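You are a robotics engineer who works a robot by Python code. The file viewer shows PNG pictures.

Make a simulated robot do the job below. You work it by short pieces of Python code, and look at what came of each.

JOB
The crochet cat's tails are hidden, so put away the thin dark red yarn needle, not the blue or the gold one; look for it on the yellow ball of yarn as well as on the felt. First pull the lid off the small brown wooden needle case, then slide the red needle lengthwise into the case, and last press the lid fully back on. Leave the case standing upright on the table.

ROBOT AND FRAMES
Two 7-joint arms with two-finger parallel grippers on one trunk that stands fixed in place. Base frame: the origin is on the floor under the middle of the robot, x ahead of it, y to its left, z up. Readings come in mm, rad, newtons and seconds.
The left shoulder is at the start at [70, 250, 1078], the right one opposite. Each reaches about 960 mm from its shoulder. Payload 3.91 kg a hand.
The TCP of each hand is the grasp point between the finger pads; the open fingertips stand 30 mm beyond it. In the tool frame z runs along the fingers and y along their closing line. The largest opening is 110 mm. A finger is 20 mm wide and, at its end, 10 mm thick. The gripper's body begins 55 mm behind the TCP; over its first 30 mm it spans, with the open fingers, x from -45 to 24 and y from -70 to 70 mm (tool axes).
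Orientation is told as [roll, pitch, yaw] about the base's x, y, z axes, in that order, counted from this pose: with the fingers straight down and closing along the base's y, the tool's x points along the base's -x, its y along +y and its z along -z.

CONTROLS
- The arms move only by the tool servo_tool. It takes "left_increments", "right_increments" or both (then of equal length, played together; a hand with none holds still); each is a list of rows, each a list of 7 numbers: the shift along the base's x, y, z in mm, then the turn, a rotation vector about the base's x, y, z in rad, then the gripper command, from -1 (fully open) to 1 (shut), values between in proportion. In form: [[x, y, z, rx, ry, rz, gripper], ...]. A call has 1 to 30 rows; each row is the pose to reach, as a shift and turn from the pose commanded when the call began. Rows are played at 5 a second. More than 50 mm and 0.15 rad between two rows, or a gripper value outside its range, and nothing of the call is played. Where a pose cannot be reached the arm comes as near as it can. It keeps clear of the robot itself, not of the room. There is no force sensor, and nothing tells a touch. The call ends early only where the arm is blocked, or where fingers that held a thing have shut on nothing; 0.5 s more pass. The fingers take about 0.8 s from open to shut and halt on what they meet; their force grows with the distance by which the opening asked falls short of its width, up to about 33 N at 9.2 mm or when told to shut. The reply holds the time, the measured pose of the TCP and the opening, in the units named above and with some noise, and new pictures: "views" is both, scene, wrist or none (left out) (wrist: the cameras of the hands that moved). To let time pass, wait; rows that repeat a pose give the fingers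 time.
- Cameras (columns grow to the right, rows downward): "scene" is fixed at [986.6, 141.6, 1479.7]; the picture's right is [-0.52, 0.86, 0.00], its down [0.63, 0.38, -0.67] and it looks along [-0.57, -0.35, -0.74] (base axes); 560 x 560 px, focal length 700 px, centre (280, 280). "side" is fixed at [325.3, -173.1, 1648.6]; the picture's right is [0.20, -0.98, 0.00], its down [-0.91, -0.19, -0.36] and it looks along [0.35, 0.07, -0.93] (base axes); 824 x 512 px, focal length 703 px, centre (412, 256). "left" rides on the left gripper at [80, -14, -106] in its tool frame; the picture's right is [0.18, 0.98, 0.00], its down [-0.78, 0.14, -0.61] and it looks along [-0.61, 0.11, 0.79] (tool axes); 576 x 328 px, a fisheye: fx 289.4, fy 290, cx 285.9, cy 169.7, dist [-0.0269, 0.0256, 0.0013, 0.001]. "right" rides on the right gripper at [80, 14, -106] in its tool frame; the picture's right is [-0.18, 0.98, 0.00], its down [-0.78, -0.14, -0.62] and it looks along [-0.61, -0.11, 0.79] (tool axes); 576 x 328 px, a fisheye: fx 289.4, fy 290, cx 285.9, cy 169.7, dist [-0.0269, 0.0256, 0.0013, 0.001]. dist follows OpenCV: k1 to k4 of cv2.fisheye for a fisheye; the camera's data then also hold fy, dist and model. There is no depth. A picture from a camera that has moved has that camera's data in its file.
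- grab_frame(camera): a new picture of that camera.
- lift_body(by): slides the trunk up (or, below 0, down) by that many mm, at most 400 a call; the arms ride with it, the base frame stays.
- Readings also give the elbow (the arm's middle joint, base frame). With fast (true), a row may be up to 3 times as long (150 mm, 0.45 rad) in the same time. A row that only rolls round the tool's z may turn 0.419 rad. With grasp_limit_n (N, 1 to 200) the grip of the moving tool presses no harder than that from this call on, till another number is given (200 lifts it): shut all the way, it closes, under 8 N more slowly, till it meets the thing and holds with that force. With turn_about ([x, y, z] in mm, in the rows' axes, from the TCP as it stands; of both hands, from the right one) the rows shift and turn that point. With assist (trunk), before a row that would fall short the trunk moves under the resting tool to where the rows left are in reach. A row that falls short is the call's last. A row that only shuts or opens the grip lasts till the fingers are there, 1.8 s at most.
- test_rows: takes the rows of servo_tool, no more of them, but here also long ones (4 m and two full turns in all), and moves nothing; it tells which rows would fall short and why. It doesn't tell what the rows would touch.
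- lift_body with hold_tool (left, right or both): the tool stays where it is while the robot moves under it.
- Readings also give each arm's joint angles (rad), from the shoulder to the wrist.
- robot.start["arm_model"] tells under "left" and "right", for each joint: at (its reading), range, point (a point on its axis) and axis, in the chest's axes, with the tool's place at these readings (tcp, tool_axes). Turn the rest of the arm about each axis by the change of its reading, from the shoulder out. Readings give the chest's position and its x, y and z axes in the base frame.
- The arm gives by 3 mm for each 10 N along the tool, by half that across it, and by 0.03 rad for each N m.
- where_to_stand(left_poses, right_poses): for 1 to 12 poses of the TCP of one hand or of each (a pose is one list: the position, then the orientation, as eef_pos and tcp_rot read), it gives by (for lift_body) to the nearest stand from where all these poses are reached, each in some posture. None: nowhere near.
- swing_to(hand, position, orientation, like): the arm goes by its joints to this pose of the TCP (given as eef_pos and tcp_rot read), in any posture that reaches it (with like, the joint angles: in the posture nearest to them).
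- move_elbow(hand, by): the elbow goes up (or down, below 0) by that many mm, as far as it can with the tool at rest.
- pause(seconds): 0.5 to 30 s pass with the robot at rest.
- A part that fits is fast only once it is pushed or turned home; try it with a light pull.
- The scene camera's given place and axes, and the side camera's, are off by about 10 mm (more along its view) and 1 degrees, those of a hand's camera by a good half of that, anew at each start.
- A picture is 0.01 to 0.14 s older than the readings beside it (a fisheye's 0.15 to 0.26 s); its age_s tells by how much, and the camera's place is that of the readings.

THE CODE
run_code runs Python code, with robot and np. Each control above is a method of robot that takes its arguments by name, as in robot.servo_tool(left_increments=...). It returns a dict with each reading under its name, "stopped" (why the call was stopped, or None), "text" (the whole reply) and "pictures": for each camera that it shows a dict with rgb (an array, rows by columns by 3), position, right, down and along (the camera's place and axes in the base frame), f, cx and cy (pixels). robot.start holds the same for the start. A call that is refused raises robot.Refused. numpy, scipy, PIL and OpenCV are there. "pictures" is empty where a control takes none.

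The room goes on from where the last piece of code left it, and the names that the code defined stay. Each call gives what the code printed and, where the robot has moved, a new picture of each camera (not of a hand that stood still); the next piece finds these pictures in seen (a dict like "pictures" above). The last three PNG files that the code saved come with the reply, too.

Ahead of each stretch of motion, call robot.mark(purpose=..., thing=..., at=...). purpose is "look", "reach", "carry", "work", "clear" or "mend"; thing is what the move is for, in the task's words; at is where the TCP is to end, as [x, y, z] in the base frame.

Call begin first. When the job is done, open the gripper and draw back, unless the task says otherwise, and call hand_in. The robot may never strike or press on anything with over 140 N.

Request:
begin()

```text
The code runs in /workdir/runs/start0.
time: 0.0
left_eef_pos: [666.7, 168.3, 1050.7]
left_tcp_rot: [0.003, 0.0, 0.0]
left_width: 110.2
left_joint angles: [1.805, 0.529, -1.506, 1.381, -1.407, 1.784, -2.264]
left_elbow: [416.1, 432.8, 1160.7]
right_eef_pos: [596.8, -353.1, 1087.8]
right_tcp_rot: [0.0, 0.003, -0.002]
right_width: 110.1
right_joint angles: [1.707, 0.913, -1.232, 1.588, -1.473, 2.012, -2.429]
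right_elbow: [330.0, -552.7, 1120.2]
trunk travel left (down, up): [-513.0, 427.0]
chest position: [4.4, -1.8, 1077.0]
chest axes: [[1.0, -0.0002, -0.0043], [0.0002, 1.0, 0.0007], [0.0043, -0.0007, 1.0]]
at 0 s; pictures: scene, right, left, side
```

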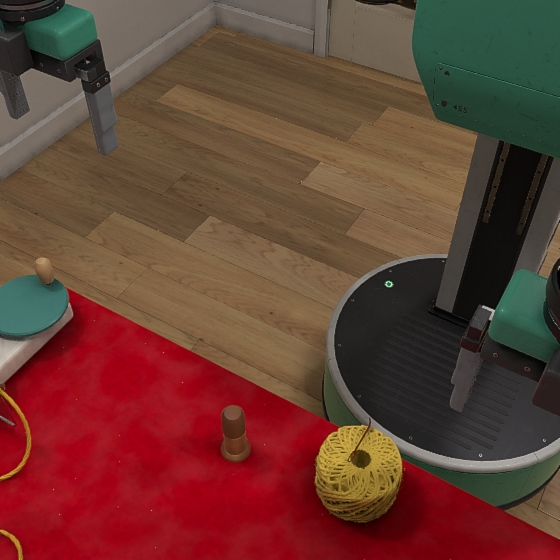

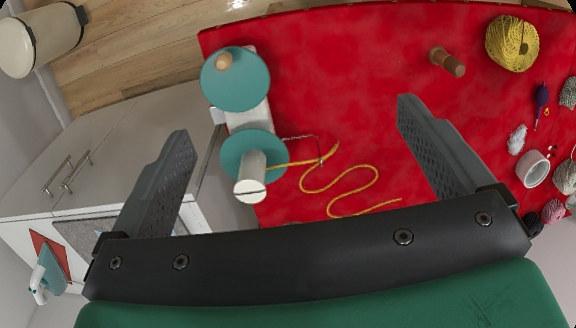

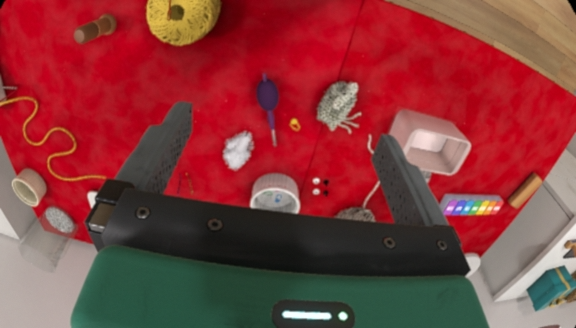

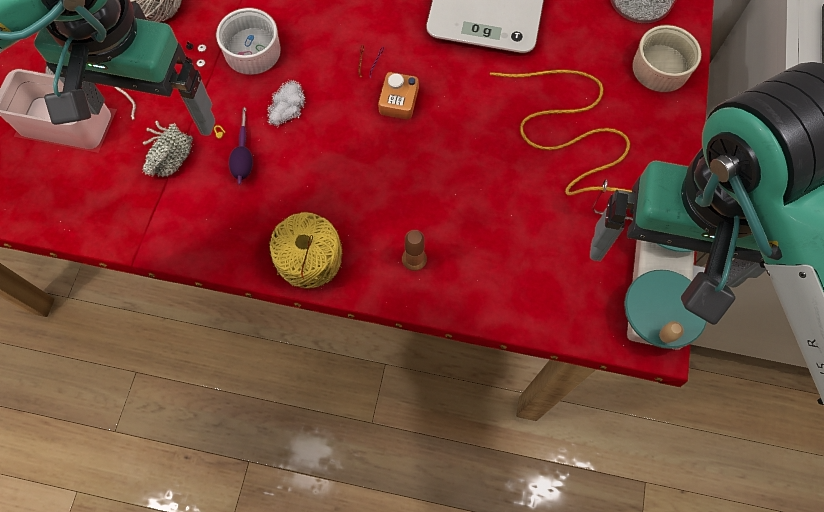

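```python
from PIL import Image
import cv2, json
S=robot.start
print(S.keys())
P=S['pictures']
for k,v in P.items():
    print(k,{a:b for a,b in v.items() if a!='rgb'})
def crop(p,box,s,name):
    im=Image.fromarray(p['rgb'] if isinstance(p,dict) else p).crop(box)
    im=im.resize((int(im.width*s),int(im.height*s)),Image.BICUBIC); im.save(name)
crop(P['scene'],(200,380,420,540),5,'a.png')
crop(P['side'],(260,190,440,300),6,'b.png')
crop(P['side'],(330,30,430,120),8,'c.png')
print(S['arm_model'])
```

```text
dict_keys(['stopped', 'text', 'time', 'left_eef_pos', 'left_tcp_rot', 'left_width', 'left_joint angles', 'left_elbow', 'right_eef_pos', 'right_tcp_rot', 'right_width', 'right_joint angles', 'right_elbow', 'trunk travel left (down, up)', 'chest position', 'chest axes', 'pictures', 'arm_model'])
scene {'position': array([ 986.6,  141.6, 1479.7]), 'right': array([-0.5167,  0.8562,  0.    ]), 'down': array([ 0.6347,  0.3831, -0.6711]), 'along': array([-0.5746, -0.3468, -0.7413]), 'f': 699.8, 'cx': 280.0, 'cy': 280.0, 'age_s': 0.087}
right {'position': array([ 516.8, -339.1, 1193.1]), 'right': array([0.1784, 0.984 , 0.0012]), 'down': array([ 0.7767, -0.1417,  0.6137]), 'along': array([ 0.604 , -0.1086, -0.7895]), 'f': 289.4, 'cx': 285.9, 'cy': 169.7, 'fy': 290.0, 'dist': array([-0.0269,  0.0256,  0.0013,  0.001 ]), 'model': 'fisheye', 'age_s': 0.169}
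left {'position': array([ 585.9,  155.1, 1157.4]), 'right': array([-0.1787,  0.9839,  0.0019]), 'down': array([0.7757, 0.1397, 0.6156]), 'along': array([ 0.6054,  0.1115, -0.788 ]), 'f': 289.4, 'cx': 285.9, 'cy': 169.7, 'fy': 290.0, 'dist': array([-0.0269,  0.0256,  0.0013,  0.001 ]), 'model': 'fisheye', 'age_s': 0.236}
side {'position': array([ 325.3, -173.1, 1648.6]), 'right': array([ 0.2011, -0.9796,  0.    ]), 'down': array([-0.9138, -0.1876, -0.3602]), 'along': array([ 0.3529,  0.0724, -0.9329]), 'f': 703.4, 'cx': 412.0, 'cy': 256.0, 'age_s': 0.115}
{'left': {'at': [1.8045, 0.52831, -1.50622, 1.38073, -1.40674, 1.78408, -2.26439], 'range': [[-1.15192, 2.96706], [-0.40143, 2.56563], [-2.56563, 2.56563], [0.03491, 2.51327], [-2.86234, 2.86234], [-2.00713, 2.00713], [-3.00197, 3.00197]], 'point': [[65.3, 175.1, 0.5], [65.3, 250.7, 0.5], [166.0, 311.2, 24.9], [410.5, 435.1, 85.4], [499.0, 359.4, 114.4], [655.9, 170.4, 169.0], [656.4, 170.4, 114.0]], 'axis': [[0.0, -1.0, 0.0007], [-0.2359, 0.0006, 0.9718], [-0.8393, -0.5042, -0.2034], [0.267, -0.0563, -0.9621], [-0.6236, 0.751, -0.217], [0.7685, 0.6399, 0.006], [-0.0082, 0.0004, 1.0]], 'slides': [False, False, False, False, False, False, False], 'tcp': [657.5, 170.4, -20.9], 'tool_axes': [[-1.0, -0.0007, -0.0082], [-0.0007, 1.0, -0.0004], [0.0082, -0.0004, -1.0]]}, 'right': {'at': [1.70658, 0.91351, -1.23168, 1.58895, -1.47288, 2.01184, -2.42897], 'range': [[-1.15192, 2.96706], [-0.40143, 2.56563], [-2.56563, 2.56563], [0.03491, 2.51327], [-2.86234, 2.86234], [-2.00713, 2.00713], [-3.00197, 3.00197]], 'point': [[65.3, -173.7, 0.7], [65.3, -249.3, 0.8], [137.9, -344.3, 11.1], [321.2, -554.4, 43.8], [414.2, -500.1, 96.8], [585.7, -351.4, 205.4], [586.1, -351.5, 150.4]], 'axis': [[0.0, -1.0, 0.0007], [0.1398, -0.0006, -0.9902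], [0.605, -0.7916, 0.0859], [-0.3926, -0.2027, 0.8971], [0.6816, 0.5908, 0.4317], [-0.6529, 0.7574, -0.0056], [0.0077, -0.0007, -1.0]], 'slides': [False, False, False, False, False, False, False], 'tcp': [587.2, -351.6, 15.4], 'tool_axes': [[-1.0, 0.0011, -0.0077], [0.0011, 1.0, -0.0007], [0.0077, -0.0007, -1.0]]}}
at 0 s; pictures: a.png, b.png, c.png
```

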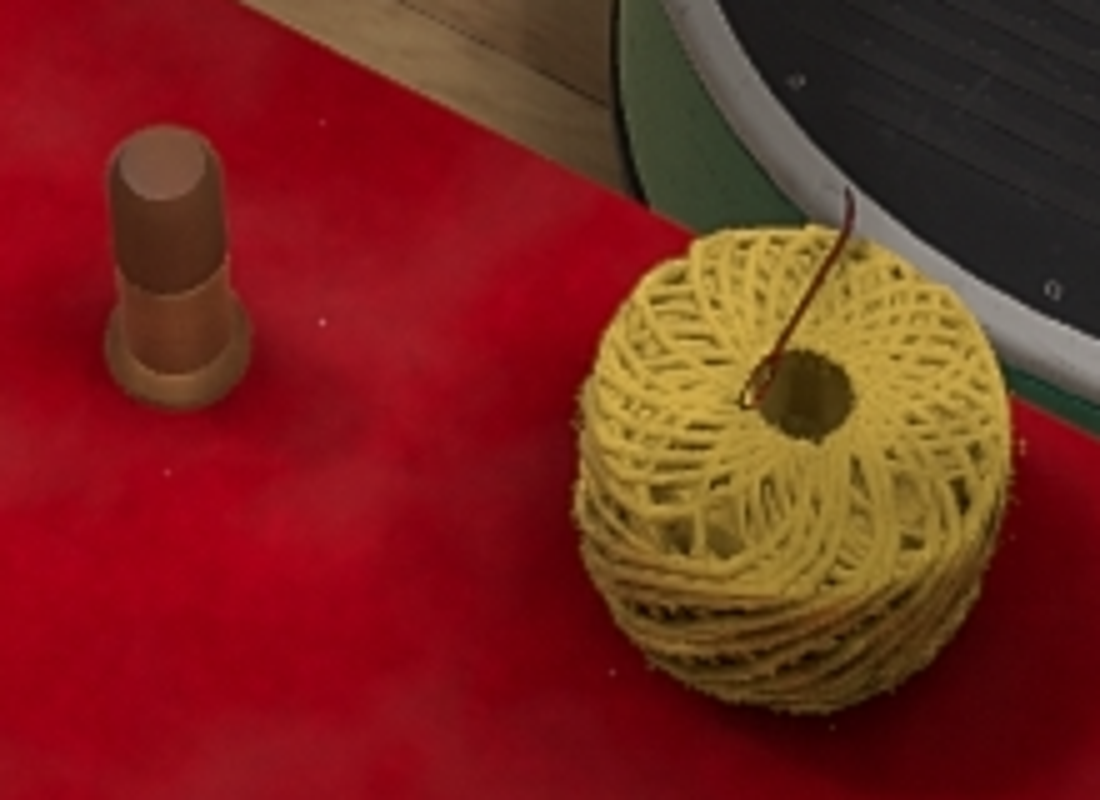

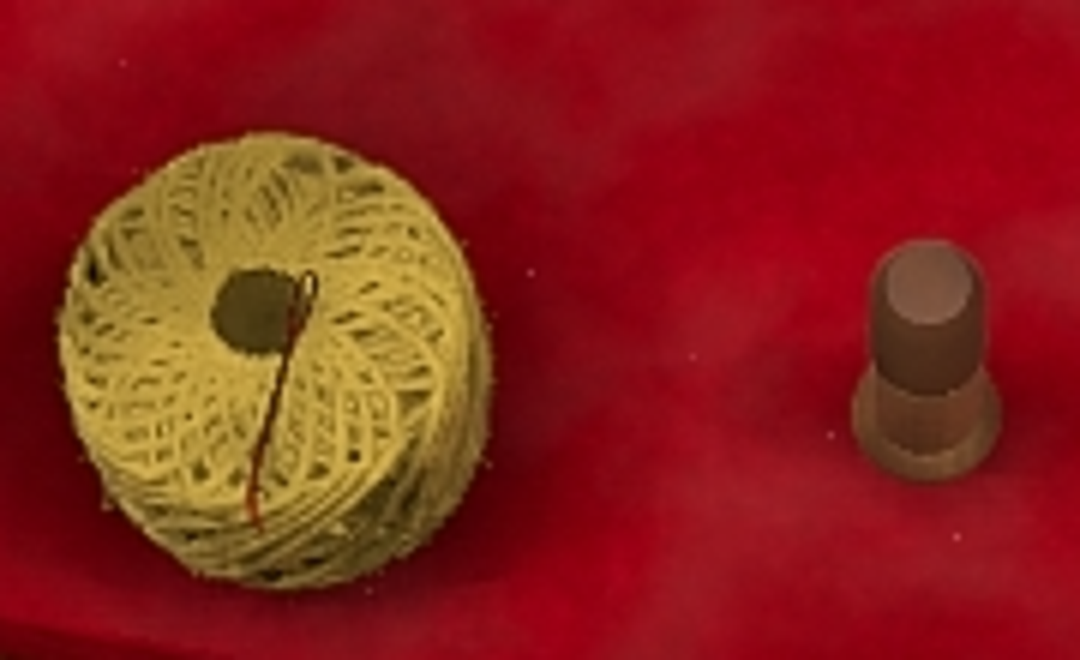

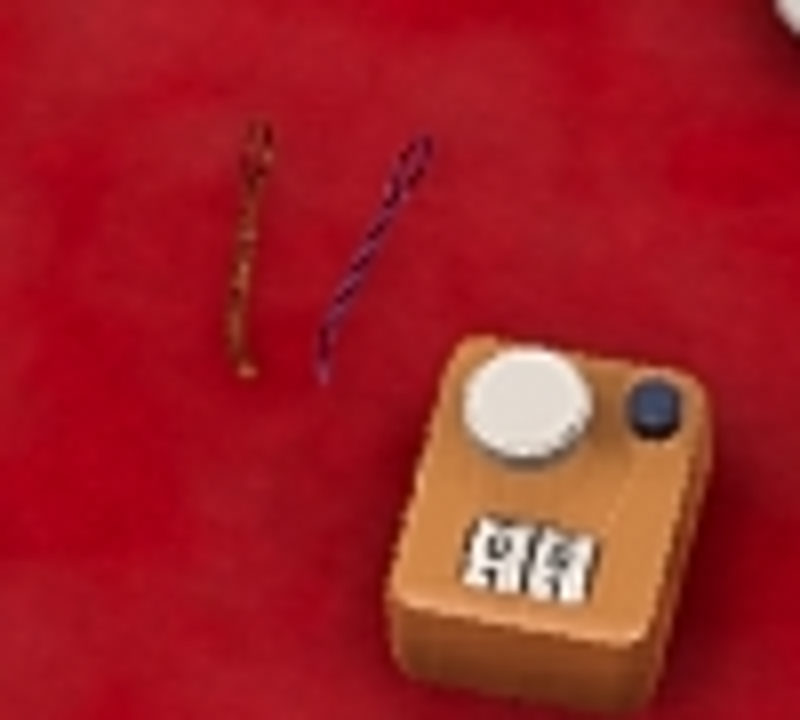

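```python
from scipy.spatial.transform import Rotation as Rot
from scipy.optimize import least_squares
np.set_printoptions(precision=3,suppress=True,linewidth=150)
def ray(p,u,v):
    fy=p.get('fy',p['f'])
    x=(u-p['cx'])/p['f']; y=(v-p['cy'])/fy
    if p.get('model')=='fisheye':
        td=np.hypot(x,y); k=p['dist']; t=td
        for i in range(30):
            t=td/(1+k[0]*t**2+k[1]*t**4+k[2]*t**6+k[3]*t**8)
        s=np.sin(t)/max(td,1e-12); d=np.array([x*s,y*s,np.cos(t)])
    else:
        d=np.array([x,y,1.]); d/=np.linalg.norm(d)
    w=d[0]*p['right']+d[1]*p['down']+d[2]*p['along']
    return np.array(p['position'],float),w/np.linalg.norm(w)
def proj(p,X):
    X=np.atleast_2d(np.array(X,float))-p['position']
    x=X@p['right'];y=X@p['down'];z=X@p['along']
    fy=p.get('fy',p['f'])
    if p.get('model')=='fisheye':
        r=np.hypot(x,y);t=np.arctan2(r,z);k=p['dist']
        td=t*(1+k[0]*t**2+k[1]*t**4+k[2]*t**6+k[3]*t**8)
        a=x/r*td;b=y/r*td
    else: a=x/z;b=y/z
    return np.squeeze(np.c_[p['cx']+p['f']*a,p['cy']+fy*b])
def tri(rs):
    A=np.zeros((3,3));b=np.zeros(3)
    for o,d in rs:
        M=np.eye(3)-np.outer(d,d);A+=M;b+=M@o
    X=np.linalg.solve(A,b)
    return X,np.array([np.linalg.norm(np.cross(X-o,d)) for o,d in rs])
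def onz(p,u,v,z):
    o,d=ray(p,u,v); return o+d*(z-o[2])/d[2]
def avg(cam,n=8):
    fs=[robot.grab_frame(camera=cam)['pictures'][cam] for i in range(n)]
    p=dict(fs[0]); p['rgbf']=np.mean([f['rgb'].astype(float) for f in fs],0); p['rgb']=p['rgbf'].round().astype(np.uint8)
    for k in ['position','right','down','along']: p[k]=np.mean([f[k] for f in fs],0)
    return p
def zoom(p,box,s,name,pts=None,gamma=1.0,grid=10):
    from PIL import ImageDraw
    a=p['rgbf'] if 'rgbf' in p else p['rgb'].astype(float)
    a=(255*(a/255)**gamma).clip(0,255).round().astype(np.uint8)
    im=Image.fromarray(a).crop(box); im=im.resize((int(im.width*s),int(im.height*s)),Image.BICUBIC)
    d=ImageDraw.Draw(im)
    if grid:
        for u in range((box[0]//grid+1)*grid,box[2],grid):
            d.line([((u-box[0])*s,0),((u-box[0])*s,8)],fill='cyan'); d.text(((u-box[0])*s+2,8),str(u),fill='cyan')
        for v in range((box[1]//grid+1)*grid,box[3],grid):
            d.line([(0,(v-box[1])*s),(8,(v-box[1])*s)],fill='cyan'); d.text((10,(v-box[1])*s-4),str(v),fill='cyan')
    if pts is not None:
        for q in np.atleast_2d(pts):
            x=(q[0]-box[0])*s;y=(q[1]-box[1])*s
            d.ellipse([x-1,y-1,x+1,y+1],fill='lime')
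    im.save(name)
r=robot.grab_frame(camera='left'); print(r.keys(), r.get('time'))
A0={c:avg(c) for c in ['scene','side','left','right']}
print(robot.grab_frame(camera='left')['text'])
zoom(A0['left'],(60,0,240,70),6,'a.png')
zoom(A0['right'],(420,0,560,90),8,'b.png')
```

```text
dict_keys(['stopped', 'text', 'taken', 'pictures']) None
taken
at 0 s; pictures: a.png, b.png
```

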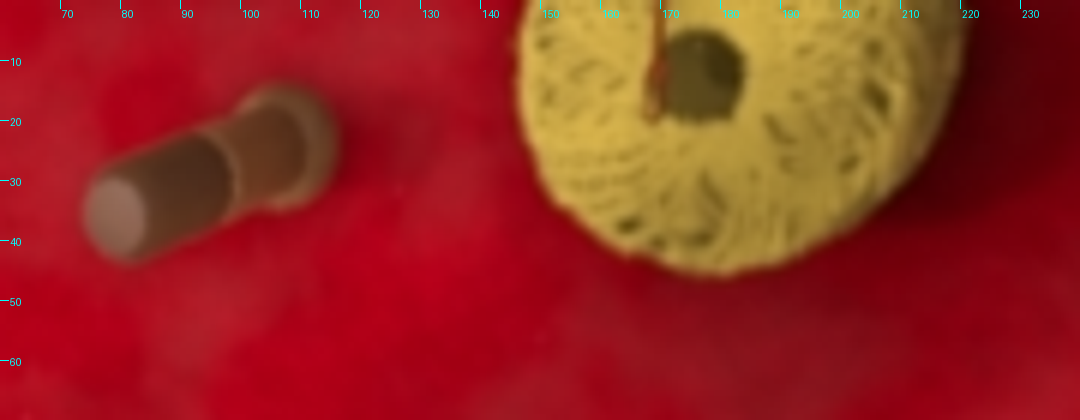

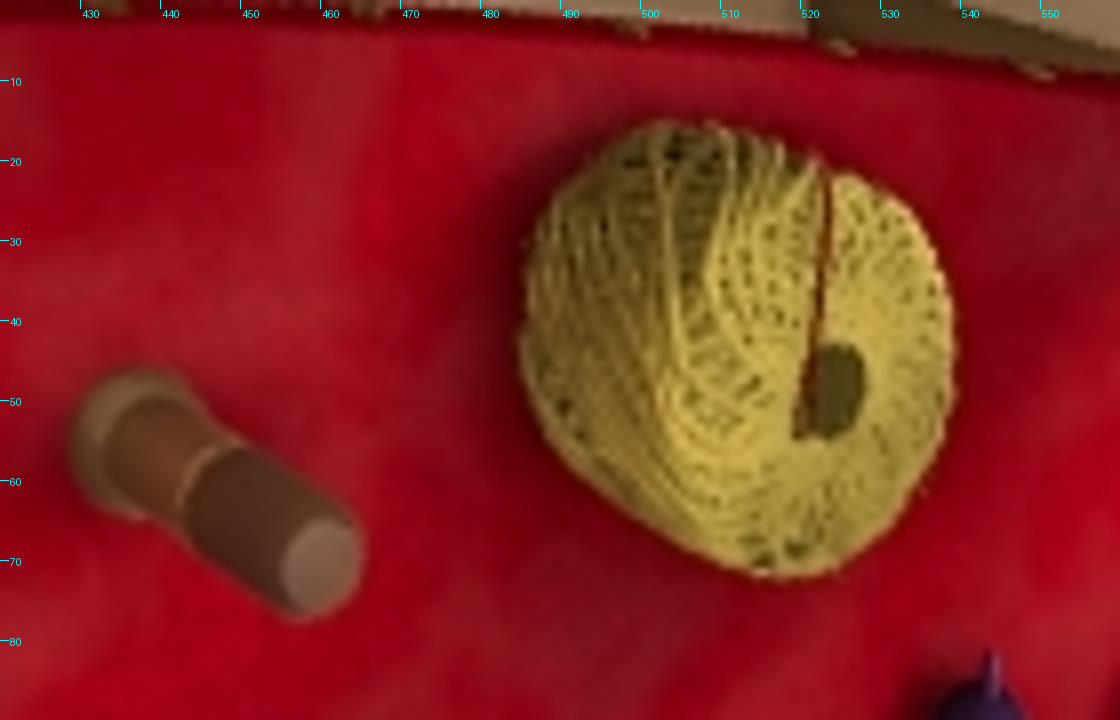

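```python
obs={
 'lidtop':{'scene':(200+163/5,380+162/5),'side':(260+927/6,190+283/6),'left':(60+114/6,216/6),'right':(420+322/8,563/8)},
 'base':{'scene':(200+178/5,380+347/5),'side':(260+926/6,190+411/6),'left':(60+283/6,146/6),'right':(420+139/8,442/8)},
 'eye':{'scene':(200+745/5,380+406/5),'side':(260+311/6,190+273/6),'left':(60+653/6,123/6),'right':(420+801/8,439/8)},
 'tip':{'scene':(200+847/5,380+187/5),'side':(260+258/6,190+528/6),'right':(420+820/8,155/8)},
 'hole':{'scene':(200+805/5,380+394/5),'side':(260+256/6,190+311/6),'left':(60+701/6,76/6),'right':(420+835/8,391/8)},
}
for k,o in obs.items():
    print(k,*tri([ray(A0[c],*uv) for c,uv in o.items()]))
    print('   fixed',*tri([ray(A0[c],*uv) for c,uv in o.items() if c in('scene','side')]))
    if 'left' in o: print('   wrist',*tri([ray(A0[c],*uv) for c,uv in o.items() if c in('left','right')]))
zoom(A0['scene'],(210,395,262,470),14,'a.png')
zoom(A0['side'],(390,220,440,280),16,'b.png')
zoom(A0['scene'],(330,405,400,475),14,'c.png')
```

```text
lidtop [ 666.151 -106.774  824.145] [4.431 2.995 3.343 5.103]
   fixed [ 666.333 -108.898  818.98 ] [2.568 2.568]
   wrist [ 665.219 -104.514  827.077] [3.522 3.522]
base [ 667.024 -107.071  746.239] [4.659 3.131 3.932 5.501]
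   fixed [ 667.548 -108.684  739.323] [2.559 2.559]
   wrist [ 665.491 -105.74   751.006] [3.955 3.955]
eye [646.502  24.488 812.769] [4.101 3.05  4.169 5.621]
   fixed [646.434  23.42  806.622] [2.066 2.066]
   wrist [645.665  25.725 816.578] [4.258 4.258]
tip [585.93   20.359 811.739] [6.052 0.763 5.535]
   fixed [587.709  19.026 806.911] [2.719 2.719]
hole [636.362  33.929 811.221] [4.533 3.232 4.188 5.838]
   fixed [636.271  32.956 804.686] [2.404 2.404]
   wrist [635.508  35.054 815.356] [4.335 4.335]
at 0 s; pictures: a.png, b.png, c.png
```

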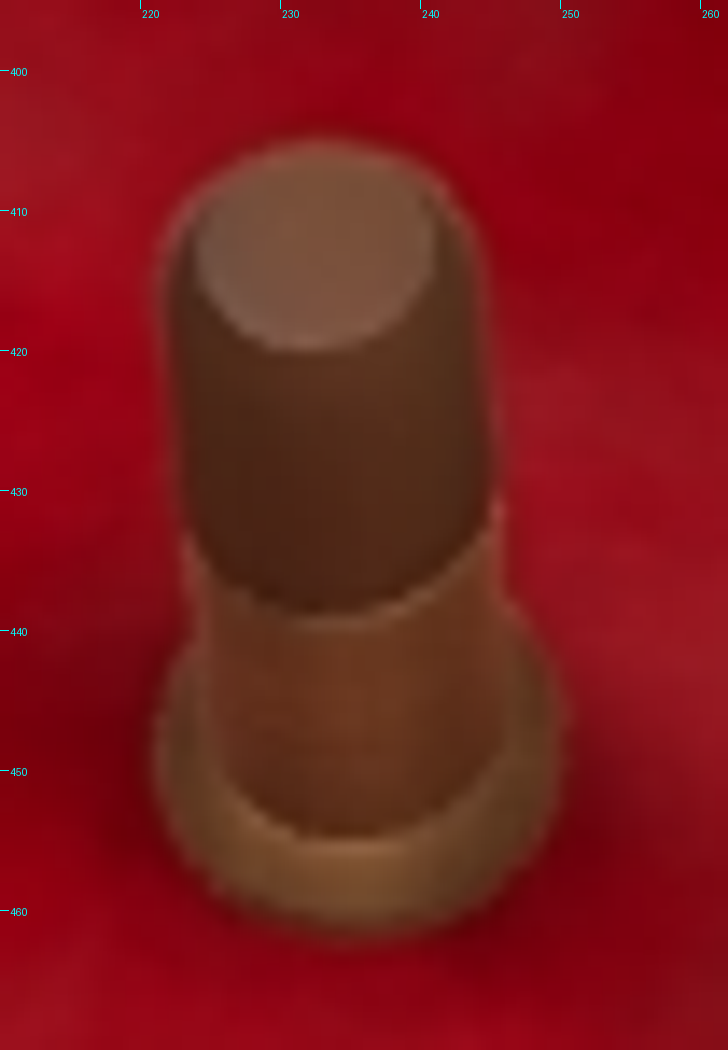

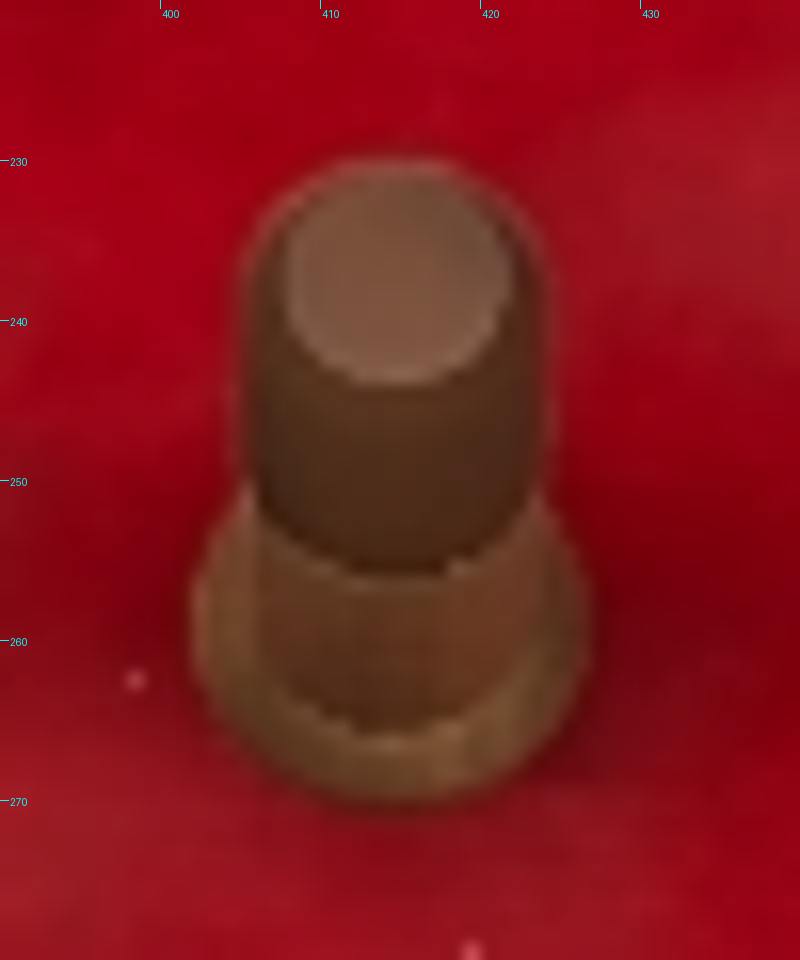

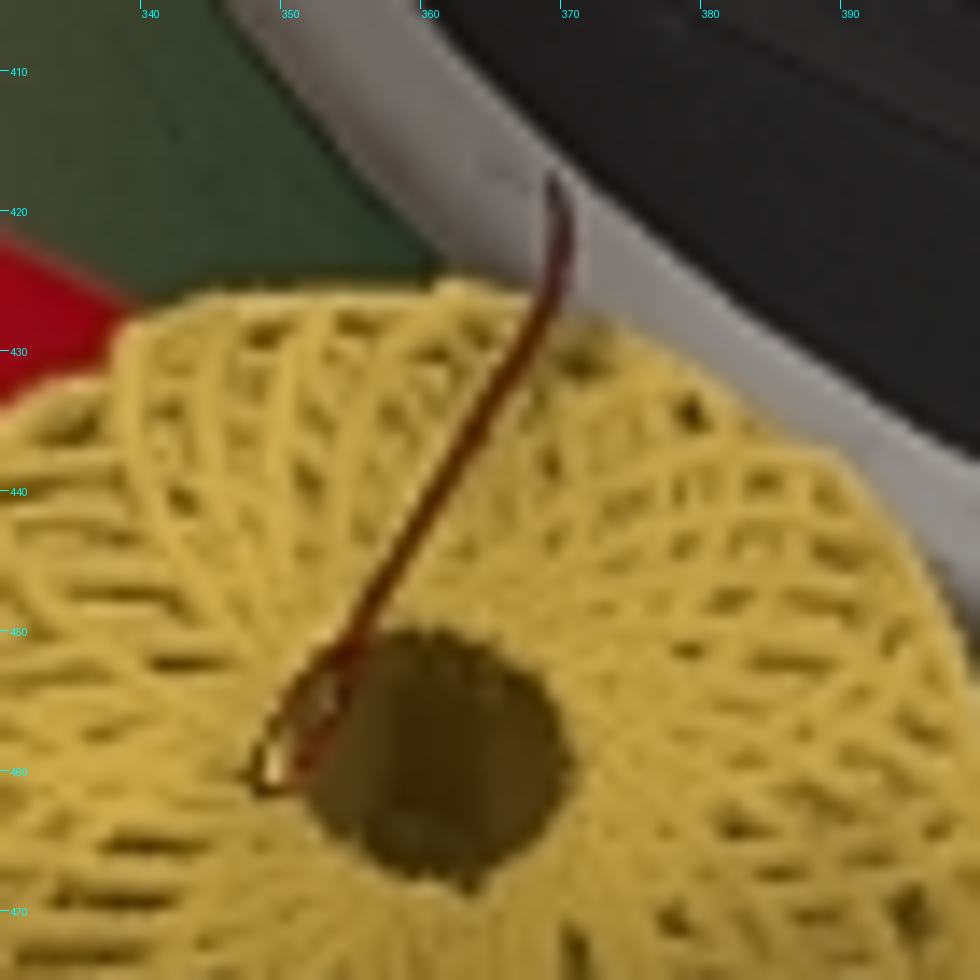

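```python
for i in range(4):
    f=robot.grab_frame(camera='left')['pictures']['left']; print(f['position'],f['along'],f['right'])
for uv in [(0,243),(250,299),(412,328),(683,381)]:
    print('edge',onz(A0['side'],*uv,742))
for uv in [(72,292),(320,418),(555,535)]:
    print('edge',onz(A0['scene'],*uv,742))
zoom(A0['left'],(80,80,480,260),3,'a.png',gamma=0.6,grid=20)
zoom(A0['scene'],(430,250,560,430),6,'b.png',gamma=0.6)
zoom(A0['scene'],(0,0,140,170),6,'c.png',gamma=0.6)
```

```text
[ 585.9  155.1 1157.4] [ 0.605  0.112 -0.788] [-0.179  0.984  0.002]
[ 585.9  155.1 1157.4] [ 0.605  0.112 -0.788] [-0.179  0.984  0.002]
[ 585.9  155.1 1157.4] [ 0.605  0.112 -0.788] [-0.179  0.984  0.002]
[ 585.9  155.1 1157.4] [ 0.605  0.112 -0.788] [-0.179  0.984  0.002]
edge [571.955 462.768 742.   ]
edge [563.336  98.944 742.   ]
edge [ 567.769 -123.368  742.   ]
edge [ 569.011 -480.799  742.   ]
edge [ 584.692 -441.182  742.   ]
edge [582.157 -46.121 742.   ]
edge [577.755 238.323 742.   ]
at 0 s; pictures: a.png, b.png, c.png
```

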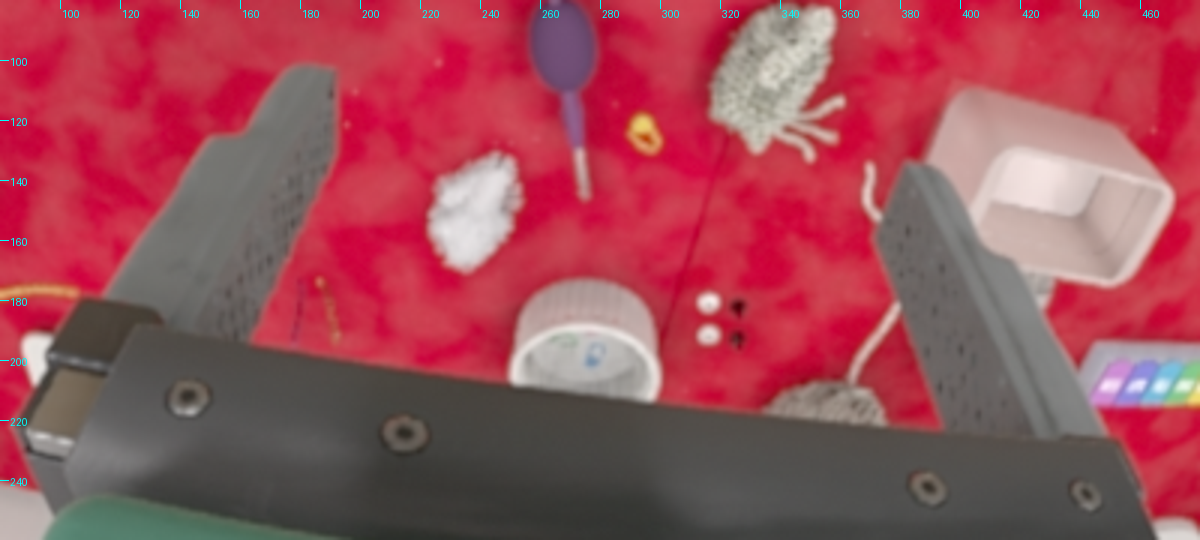

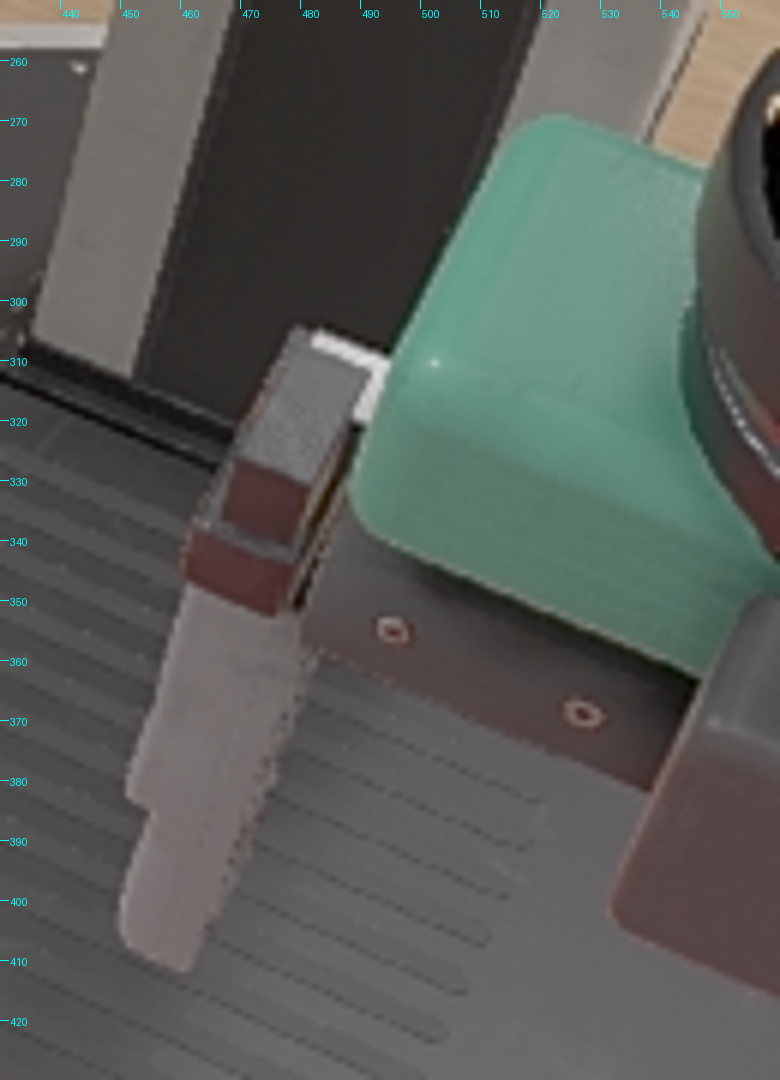

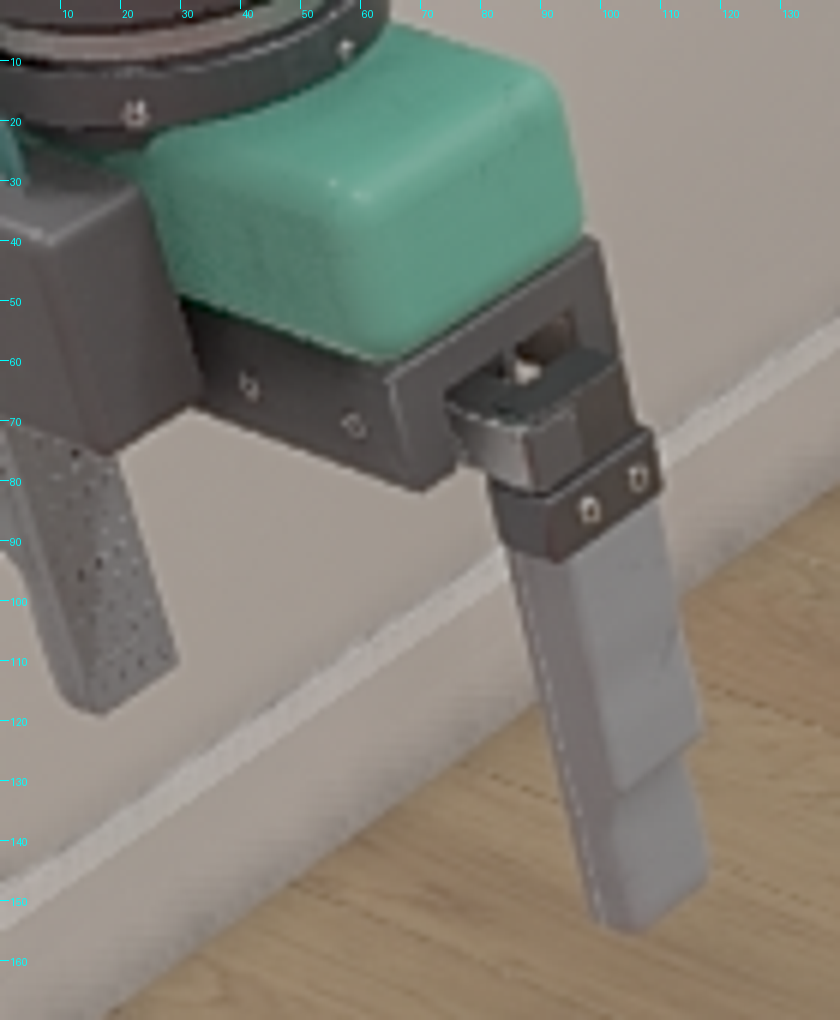

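```python
R0=np.diag([-1.,1,-1])
def Rt(rpy): return Rot.from_euler('xyz',rpy).as_matrix()@R0
def rpy_of(R): return Rot.from_matrix(R@R0.T).as_euler('xyz')
def pose(r,h): return np.array(r[h+'_eef_pos'],float),Rt(r[h+'_tcp_rot'])
def corners(w): return np.array([[10,-w/2,30],[-10,-w/2,30],[10,w/2,30],[-10,w/2,30]],float)
def sheet(items,name,half=20,s=12,cols=3,gamma=0.6):
    ims=[]
    for p,c,pts in items:
        u,v=int(round(c[0])),int(round(c[1]))
        zoom(p,(u-half,v-half,u+half,v+half),s,'/tmp/t.bmp',pts=pts,gamma=gamma,grid=5)
        ims.append(Image.open('/tmp/t.bmp').copy())
    W=ims[0].width+4; rows=(len(ims)+cols-1)//cols
    o=Image.new('RGB',(W*cols,W*rows))
    for i,im in enumerate(ims): o.paste(im,(W*(i%cols),W*(i//cols)))
    o.save(name)
items=[]
for h in ['left','right']:
    t,R=pose(S,h); X=t+corners(110)@R.T; uv=proj(A0[h],X); print(h,uv)
    items+= [(A0[h],uv[:2].mean(0),uv[:2]),(A0[h],uv[2:].mean(0),uv[2:])]
sheet(items,'a.png',half=32,s=8,cols=2)
items=[]
for c,h,k in [('scene','left',0),('scene','right',0),('scene','right',2),('side','left',0),('side','left',2),('side','right',2)]:
    t,R=pose(S,h); X=t+corners(110)@R.T; uv=proj(A0[c],X)[k:k+2]; print(c,h,k,uv.ravel())
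    items.append((A0[c],uv.mean(0),uv))
sheet(items,'b.png',half=24,s=10,cols=3)
```

```text
left [[185.611 104.202]
 [185.732 135.417]
 [380.908 135.337]
 [369.516 162.962]]
right [[187.836 136.063]
 [199.424 163.834]
 [384.967 104.81 ]
 [384.816 136.307]]
scene left 0 [469.699 394.036 460.136 413.334]
scene right 0 [ 28.069 106.916  14.025 116.506]
scene right 2 [108.921 139.96   95.444 150.64 ]
side left 0 [203.977 129.291 209.858 112.922]
side left 2 [102.506 110.654 109.297  94.632]
side right 2 [606.067 252.967 608.369 232.992]
at 0 s; pictures: a.png, b.png
```

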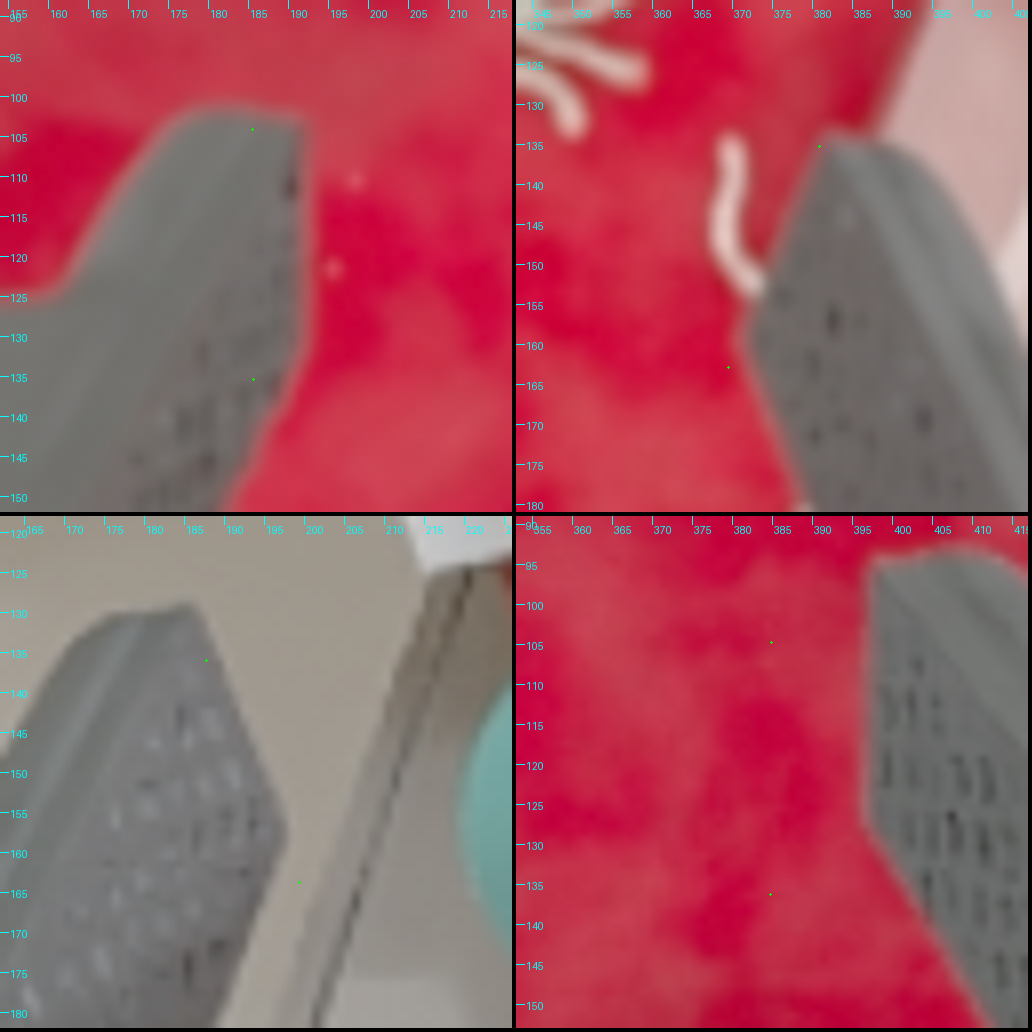

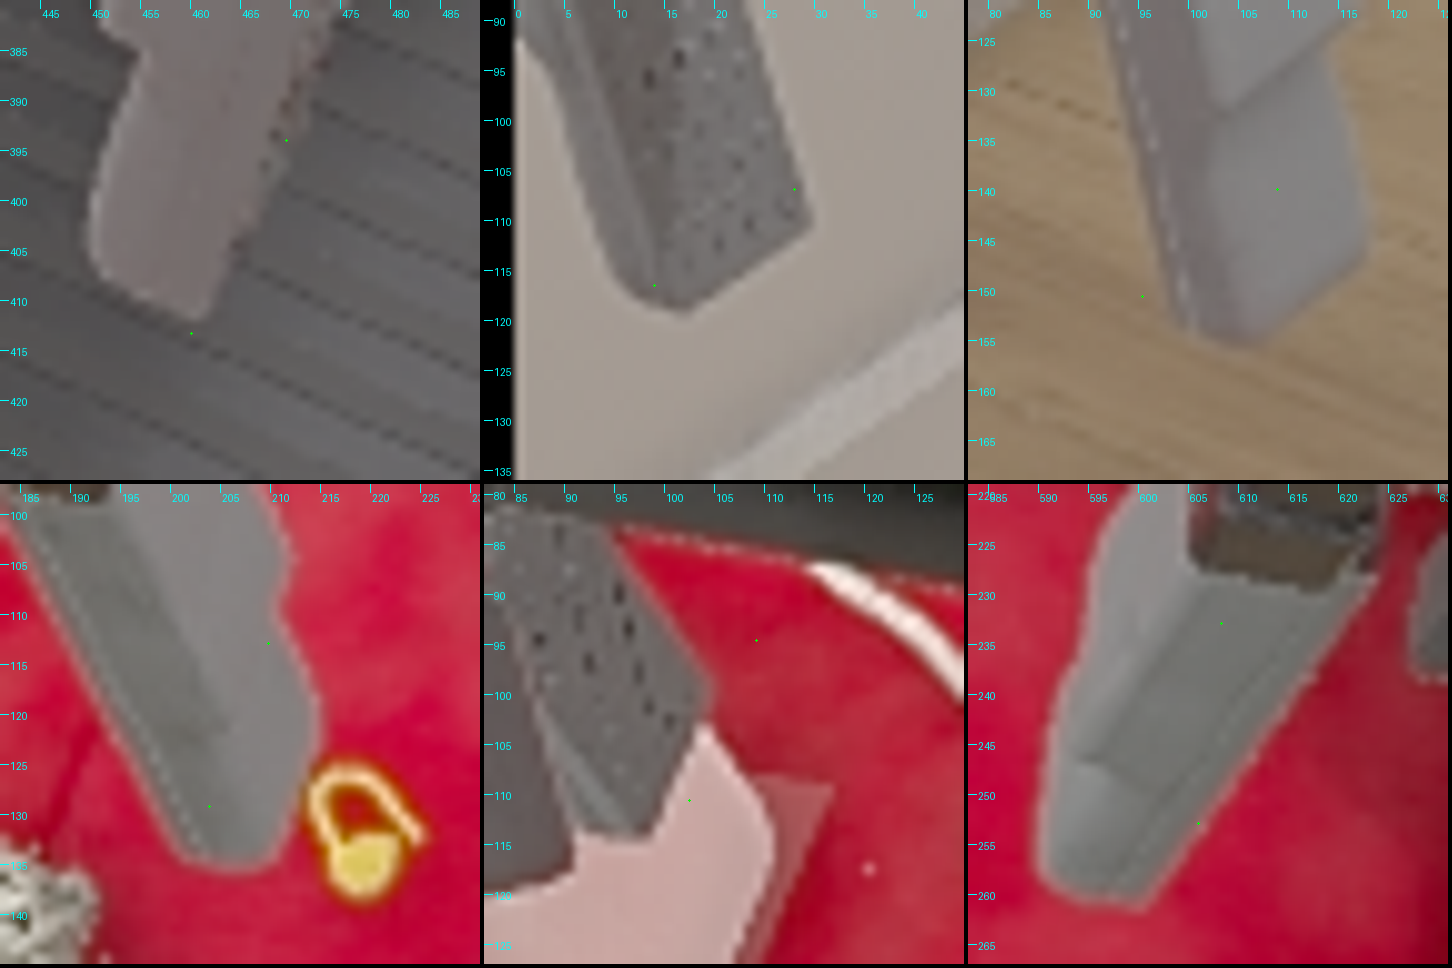

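```python
CAMS=['scene','side','left','right']
cal={c:np.zeros(6) for c in CAMS}; ZT=745.; FG=np.array([10.,30.,0.])
def fix(p,c,x=None):
    x=cal[c] if x is None else x
    M=np.c_[p['right'],p['down'],p['along']]; U,_,Vt=np.linalg.svd(M); M=U@Vt
    q=dict(p); q['position']=p['position']+M@x[:3]; M2=M@Rot.from_rotvec(x[3:]).as_matrix()
    q['right'],q['down'],q['along']=M2.T; return q
V={c+'0':(c,A0[c]) for c in CAMS}     # views
dV={k:np.zeros(6) for k in V}
def view(k): c,p=V[k]; return fix(p,c,cal[c]+dV.get(k,0))
tracks=[{c+'0':uv for c,uv in o.items()} for o in obs.values()]
fobs=[] # view, hand pose, width, corner, uv
def addf(k,r,h,d):
    for i,uv in d.items(): fobs.append((k,pose(r,h),r[h+'_width'],i,np.array(uv)))
addf('left0',S,'left',{0:(192.4,102.1),1:(192.8,132.3),2:(381.8,133.0),3:(370.8,159.6)})
addf('right0',S,'right',{0:(186.1,128.6),1:(198.2,157.5),2:(397.0,94.3),3:(396.5,128.0)})
addf('scene0',S,'left',{1:(461.3,412.3)}); addf('scene0',S,'right',{0:(30.0,110.7),1:(16.7,119.8),3:(98.7,153.7)})
addf('side0',S,'left',{0:(200.7,134.8),2:(98.7,115.0),3:(105.0,99.0)}); addf('side0',S,'right',{2:(600.7,261.5)})
ptracks=[] # on the table plane
for h in ['left','right']:
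    t,R=pose(S,h); p=A0[h]; print(h,R.T@(p['position']-t),(R.T@np.c_[p['right'],p['down'],p['along']]).T.round(4).tolist())
def rays(p,uv):
    uv=np.atleast_2d(uv); x=(uv[:,0]-p['cx'])/p['f']; y=(uv[:,1]-p['cy'])/p.get('fy',p['f'])
    if p.get('model')=='fisheye':
        td=np.hypot(x,y)+1e-12;k=p['dist'];t=td.copy()
        for i in range(12): t=td/(1+k[0]*t**2+k[1]*t**4+k[2]*t**6+k[3]*t**8)
        d=np.c_[x*np.sin(t)/td,y*np.sin(t)/td,np.cos(t)]
    else:
        d=np.c_[x,y,np.ones_like(x)]; d/=np.linalg.norm(d,axis=1)[:,None]
    return d@np.array([p['right'],p['down'],p['along']])
def BA():
    global ZT,FG
    keys=list(V); wk=[k for k in keys if V[k][0] in('left','right')]
    allt=tracks+ptracks; n1=len(tracks); N=len(allt)
    idx={k:np.array([i for i,t in enumerate(allt) if k in t],int) for k in keys}
    uvs={k:np.array([allt[i][k] for i in idx[k]],float).reshape(-1,2) for k in keys}
    def res(x,ret=False):
        c={cc:x[6*i:6*i+6] for i,cc in enumerate(CAMS)}; zt=x[24]; fg=x[25:28]
        d={k:x[28+6*i:34+6*i] for i,k in enumerate(wk)}
        vs={k:fix(V[k][1],V[k][0],c[V[k][0]]+d.get(k,0)) for k in keys}
        A=np.zeros((N,3,3));b=np.zeros((N,3))
        for k in keys:
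            if not len(idx[k]): continue
            D=rays(vs[k],uvs[k]);o=vs[k]['position']
            w=(vs[k]['f']/np.linalg.norm(X0[idx[k]]-o,axis=1))**2
            M=(np.eye(3)-D[:,:,None]*D[:,None,:])*w[:,None,None]
            A[idx[k]]+=M;b[idx[k]]+=M@o
        A[n1:,2,2]+=1e4;b[n1:,2]+=1e4*zt
        X=np.linalg.solve(A,b[:,:,None])[:,:,0]
        r=[];per={}
        for k in keys:
            if not len(idx[k]): continue
            e=np.atleast_2d(proj(vs[k],X[idx[k]]))-uvs[k]; per[k]=e
            e=e/0.5; n=np.linalg.norm(e,axis=1)+1e-9; e=e*(np.sqrt(2*np.log1p(n**2/2))/n)[:,None]
            r.append(e.ravel())
        fe=[]
        for k,(t,R),w,i,uv in fobs:
            q=np.array([fg[0]*(1-2*(i%2)),(w/2+fg[2])*(1 if i>1 else -1),fg[1]])
            fe.append(proj(vs[k],t+R@q)-uv)
        r.append(np.ravel(fe)/0.8)
        for cc in CAMS:
            s=np.array([10,10,15,.017,.017,.017]) if cc in('scene','side') else np.array([5,5,7,.01,.01,.01])
            r.append(c[cc]/s)
        for k in wk: r.append(d[k]/np.array([.4,.4,.4,.002,.002,.002]))
        r.append((fg-[10,30,0])/[.5,.5,.3])
        if ret: return X,per,np.array(fe)
        return np.concatenate(r)
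    x0=np.r_[np.concatenate([cal[c] for c in CAMS]),ZT,FG,np.concatenate([dV.get(k,np.zeros(6)) for k in wk])]
    X0=np.tile([700.,0,750],(N,1)); X0=res(x0,True)[0]
    sc=np.r_[np.tile([1,1,1,.002,.002,.002],4),1,1,1,1,np.tile([1,1,1,.002,.002,.002],len(wk))]
    s=least_squares(res,x0,x_scale=sc,max_nfev=40); x=s.x
    sd=np.sqrt(np.diag(np.linalg.inv(s.jac.T@s.jac)))
    for i,c in enumerate(CAMS): cal[c]=x[6*i:6*i+6]; print(c,cal[c][:3],np.degrees(cal[c][3:]),'sd',sd[6*i:6*i+3])
    ZT=x[24];FG=x[25:28]
    for i,k in enumerate(wk): dV[k]=x[28+6*i:34+6*i]
    X,per,fe=res(x,True)
    print('ZT',ZT,sd[24],'FG',FG,'finger rms',np.sqrt((fe**2).mean()),{k:(len(e),round(float(np.median(np.linalg.norm(e,axis=1))),2)) for k,e in per.items()})
    print(X[:n1]); return X[:n1]
BA()
GX,GY=np.meshgrid(np.arange(560,1120,1.),np.arange(-480,480,1.),indexing='ij')
def ortho(p,z=None,gx=None,gy=None):
    gx=GX if gx is None else gx; gy=GY if gy is None else gy
    X=np.c_[gx.ravel(),gy.ravel(),np.full(gx.size,ZT if z is None else z)]
    uv=proj(p,X).astype(np.float32)-0.5
    uv[(X-p['position'])@p['along']<1]=-10
    a=(p['rgbf'] if 'rgbf' in p else p['rgb']).astype(np.float32)
    return cv2.remap(a,uv[:,0].reshape(gx.shape),uv[:,1].reshape(gx.shape),cv2.INTER_CUBIC)
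O={k:ortho(view(k)) for k in V}
Image.fromarray(np.vstack([np.hstack([O['scene0'],O['side0']]),np.hstack([O['left0'],O['right0']])]).clip(0,255).astype(np.uint8)).save('a.png')
```

```text
left [  80.8    -12.88  -106.739] [[0.1787, 0.9839, 0.0011], [-0.7757, 0.1415, -0.6152], [-0.6054, 0.1091, 0.7883]]
right [  80.343   13.84  -105.059] [[-0.1764, 0.9844, -0.0017], [-0.7751, -0.1401, -0.616], [-0.6066, -0.1074, 0.7877]]
Traceback (most recent call last):
  File "code6", line 80, in <module>
    BA()
    ~~^^
  File "code6", line 73, in BA
    sd=np.sqrt(np.diag(np.linalg.inv(s.jac.T@s.jac)))
                       ~~~~~~~~~~~~~^^^^^^^^^^^^^^^
numpy.linalg.LinAlgError: Singular matrix
at 0 s; pictures: none, as the robot has not moved
```

```python
def BA(verbose=True):
    global ZT,FG
    keys=list(V); wk=[k for k in keys if V[k][0] in('left','right')]
    allt=tracks+ptracks; n1=len(tracks); N=len(allt)
    idx={k:np.array([i for i,t in enumerate(allt) if k in t],int) for k in keys}
    uvs={k:np.array([allt[i][k] for i in idx[k]],float).reshape(-1,2) for k in keys}
    def res(x,ret=False):
        c={cc:x[6*i:6*i+6] for i,cc in enumerate(CAMS)}; zt=x[24]; fg=x[25:28]
        d={k:x[28+6*i:34+6*i] for i,k in enumerate(wk)}
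        vs={k:fix(V[k][1],V[k][0],c[V[k][0]]+d.get(k,0)) for k in keys}
        A=np.zeros((N,3,3));b=np.zeros((N,3))
        for k in keys:
            if not len(idx[k]): continue
            D=rays(vs[k],uvs[k]);o=vs[k]['position']
            w=(vs[k]['f']/np.linalg.norm(X0[idx[k]]-o,axis=1))**2
            M=(np.eye(3)-D[:,:,None]*D[:,None,:])*w[:,None,None]
            A[idx[k]]+=M;b[idx[k]]+=M@o
        A[n1:,2,2]+=1e4;b[n1:,2]+=1e4*zt
        X=np.linalg.solve(A,b[:,:,None])[:,:,0]
        r=[];per={}
        for k in keys:
            if not len(idx[k]): continue
            e=np.atleast_2d(proj(vs[k],X[idx[k]]))-uvs[k]; per[k]=e
            e=e/0.5; n=np.linalg.norm(e,axis=1)+1e-9; e=e*(np.sqrt(2*np.log1p(n**2/2))/n)[:,None]
            r.append(e.ravel())
        fe=[]
        for k,(t,R),w,i,uv in fobs:
            q=np.array([fg[0]*(1-2*(i%2)),(w/2+fg[2])*(1 if i>1 else -1),fg[1]])
            fe.append(proj(vs[k],t+R@q)-uv)
        r.append(np.ravel(fe)/0.8)
        for cc in CAMS:
            s=np.array([10,10,15,.017,.017,.017]) if cc in('scene','side') else np.array([5,5,7,.01,.01,.01])
            r.append(c[cc]/s)
        for k in wk: r.append(d[k]/np.array([.4,.4,.4,.002,.002,.002]))
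        r.append((fg-[10,30,0])/[.5,.5,.3]); r.append([(zt-745)/30])
        if ret: return X,per,np.array(fe)
        return np.concatenate(r)
    x0=np.r_[np.concatenate([cal[c] for c in CAMS]),ZT,FG,np.concatenate([dV.get(k,np.zeros(6)) for k in wk])]
    X0=np.tile([700.,0,750],(N,1)); X0=res(x0,True)[0]
    sc=np.r_[np.tile([1,1,1,.002,.002,.002],4),1,1,1,1,np.tile([1,1,1,.002,.002,.002],len(wk))]
    s=least_squares(res,x0,x_scale=sc,max_nfev=40,diff_step=None); x=s.x
    sd=np.sqrt(np.diag(np.linalg.pinv(s.jac.T@s.jac)))
    for i,c in enumerate(CAMS): cal[c]=x[6*i:6*i+6]; print(c,cal[c][:3],np.degrees(cal[c][3:]),'sd',sd[6*i:6*i+3])
    ZT=x[24];FG=x[25:28]
    for i,k in enumerate(wk): dV[k]=x[28+6*i:34+6*i]
    X,per,fe=res(x,True)
    print('ZT',ZT,sd[24],'FG',FG,'finger rms',np.sqrt((fe**2).mean()),{k:(len(e),round(float(np.median(np.linalg.norm(e,axis=1))),2)) for k,e in per.items()})
    if verbose: print(X[:n1])
    return X[:n1]
BA()
GX,GY=np.meshgrid(np.arange(560,1120,1.),np.arange(-480,480,1.),indexing='ij')
def ortho(p,z=None,gx=None,gy=None):
    gx=GX if gx is None else gx; gy=GY if gy is None else gy
    X=np.c_[gx.ravel(),gy.ravel(),np.full(gx.size,ZT if z is None else z)]
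    uv=proj(p,X).astype(np.float32)-0.5
    uv[(X-p['position'])@p['along']<1]=-10
    a=(p['rgbf'] if 'rgbf' in p else p['rgb']).astype(np.float32)
    return cv2.remap(a,uv[:,0].reshape(gx.shape),uv[:,1].reshape(gx.shape),cv2.INTER_CUBIC)
O={k:ortho(view(k)) for k in V}
Image.fromarray(np.vstack([np.hstack([O['scene0'],O['side0']]),np.hstack([O['left0'],O['right0']])]).clip(0,255).astype(np.uint8)).save('a.png')
```

```text
scene [-2.486  2.972 -3.875] [0.374 0.072 0.185] sd [3.596 4.549 1.996]
side [ 0.606 -5.164 -0.834] [ 0.134  0.317 -0.362] sd [4.388 4.091 2.03 ]
left [-3.82   1.749 -5.657] [-0.163  0.449  0.018] sd [0.954 1.154 1.126]
right [-3.401  2.147 10.501] [-0.391  0.178  0.193] sd [0.867 0.989 1.016]
ZT 745.0 30.000000000002117 FG [ 9.88  30.008  0.183] finger rms 0.23011107443172252 {'scene0': (5, 0.2), 'side0': (5, 0.23), 'left0': (4, 0.19), 'right0': (5, 0.24)}
[[ 670.577 -111.124  826.248]
 [ 671.734 -111.173  748.556]
 [ 651.11    20.475  813.237]
 [ 592.28    15.991  813.12 ]
 [ 640.979   29.909  811.437]]
at 0 s; pictures: a.png
```

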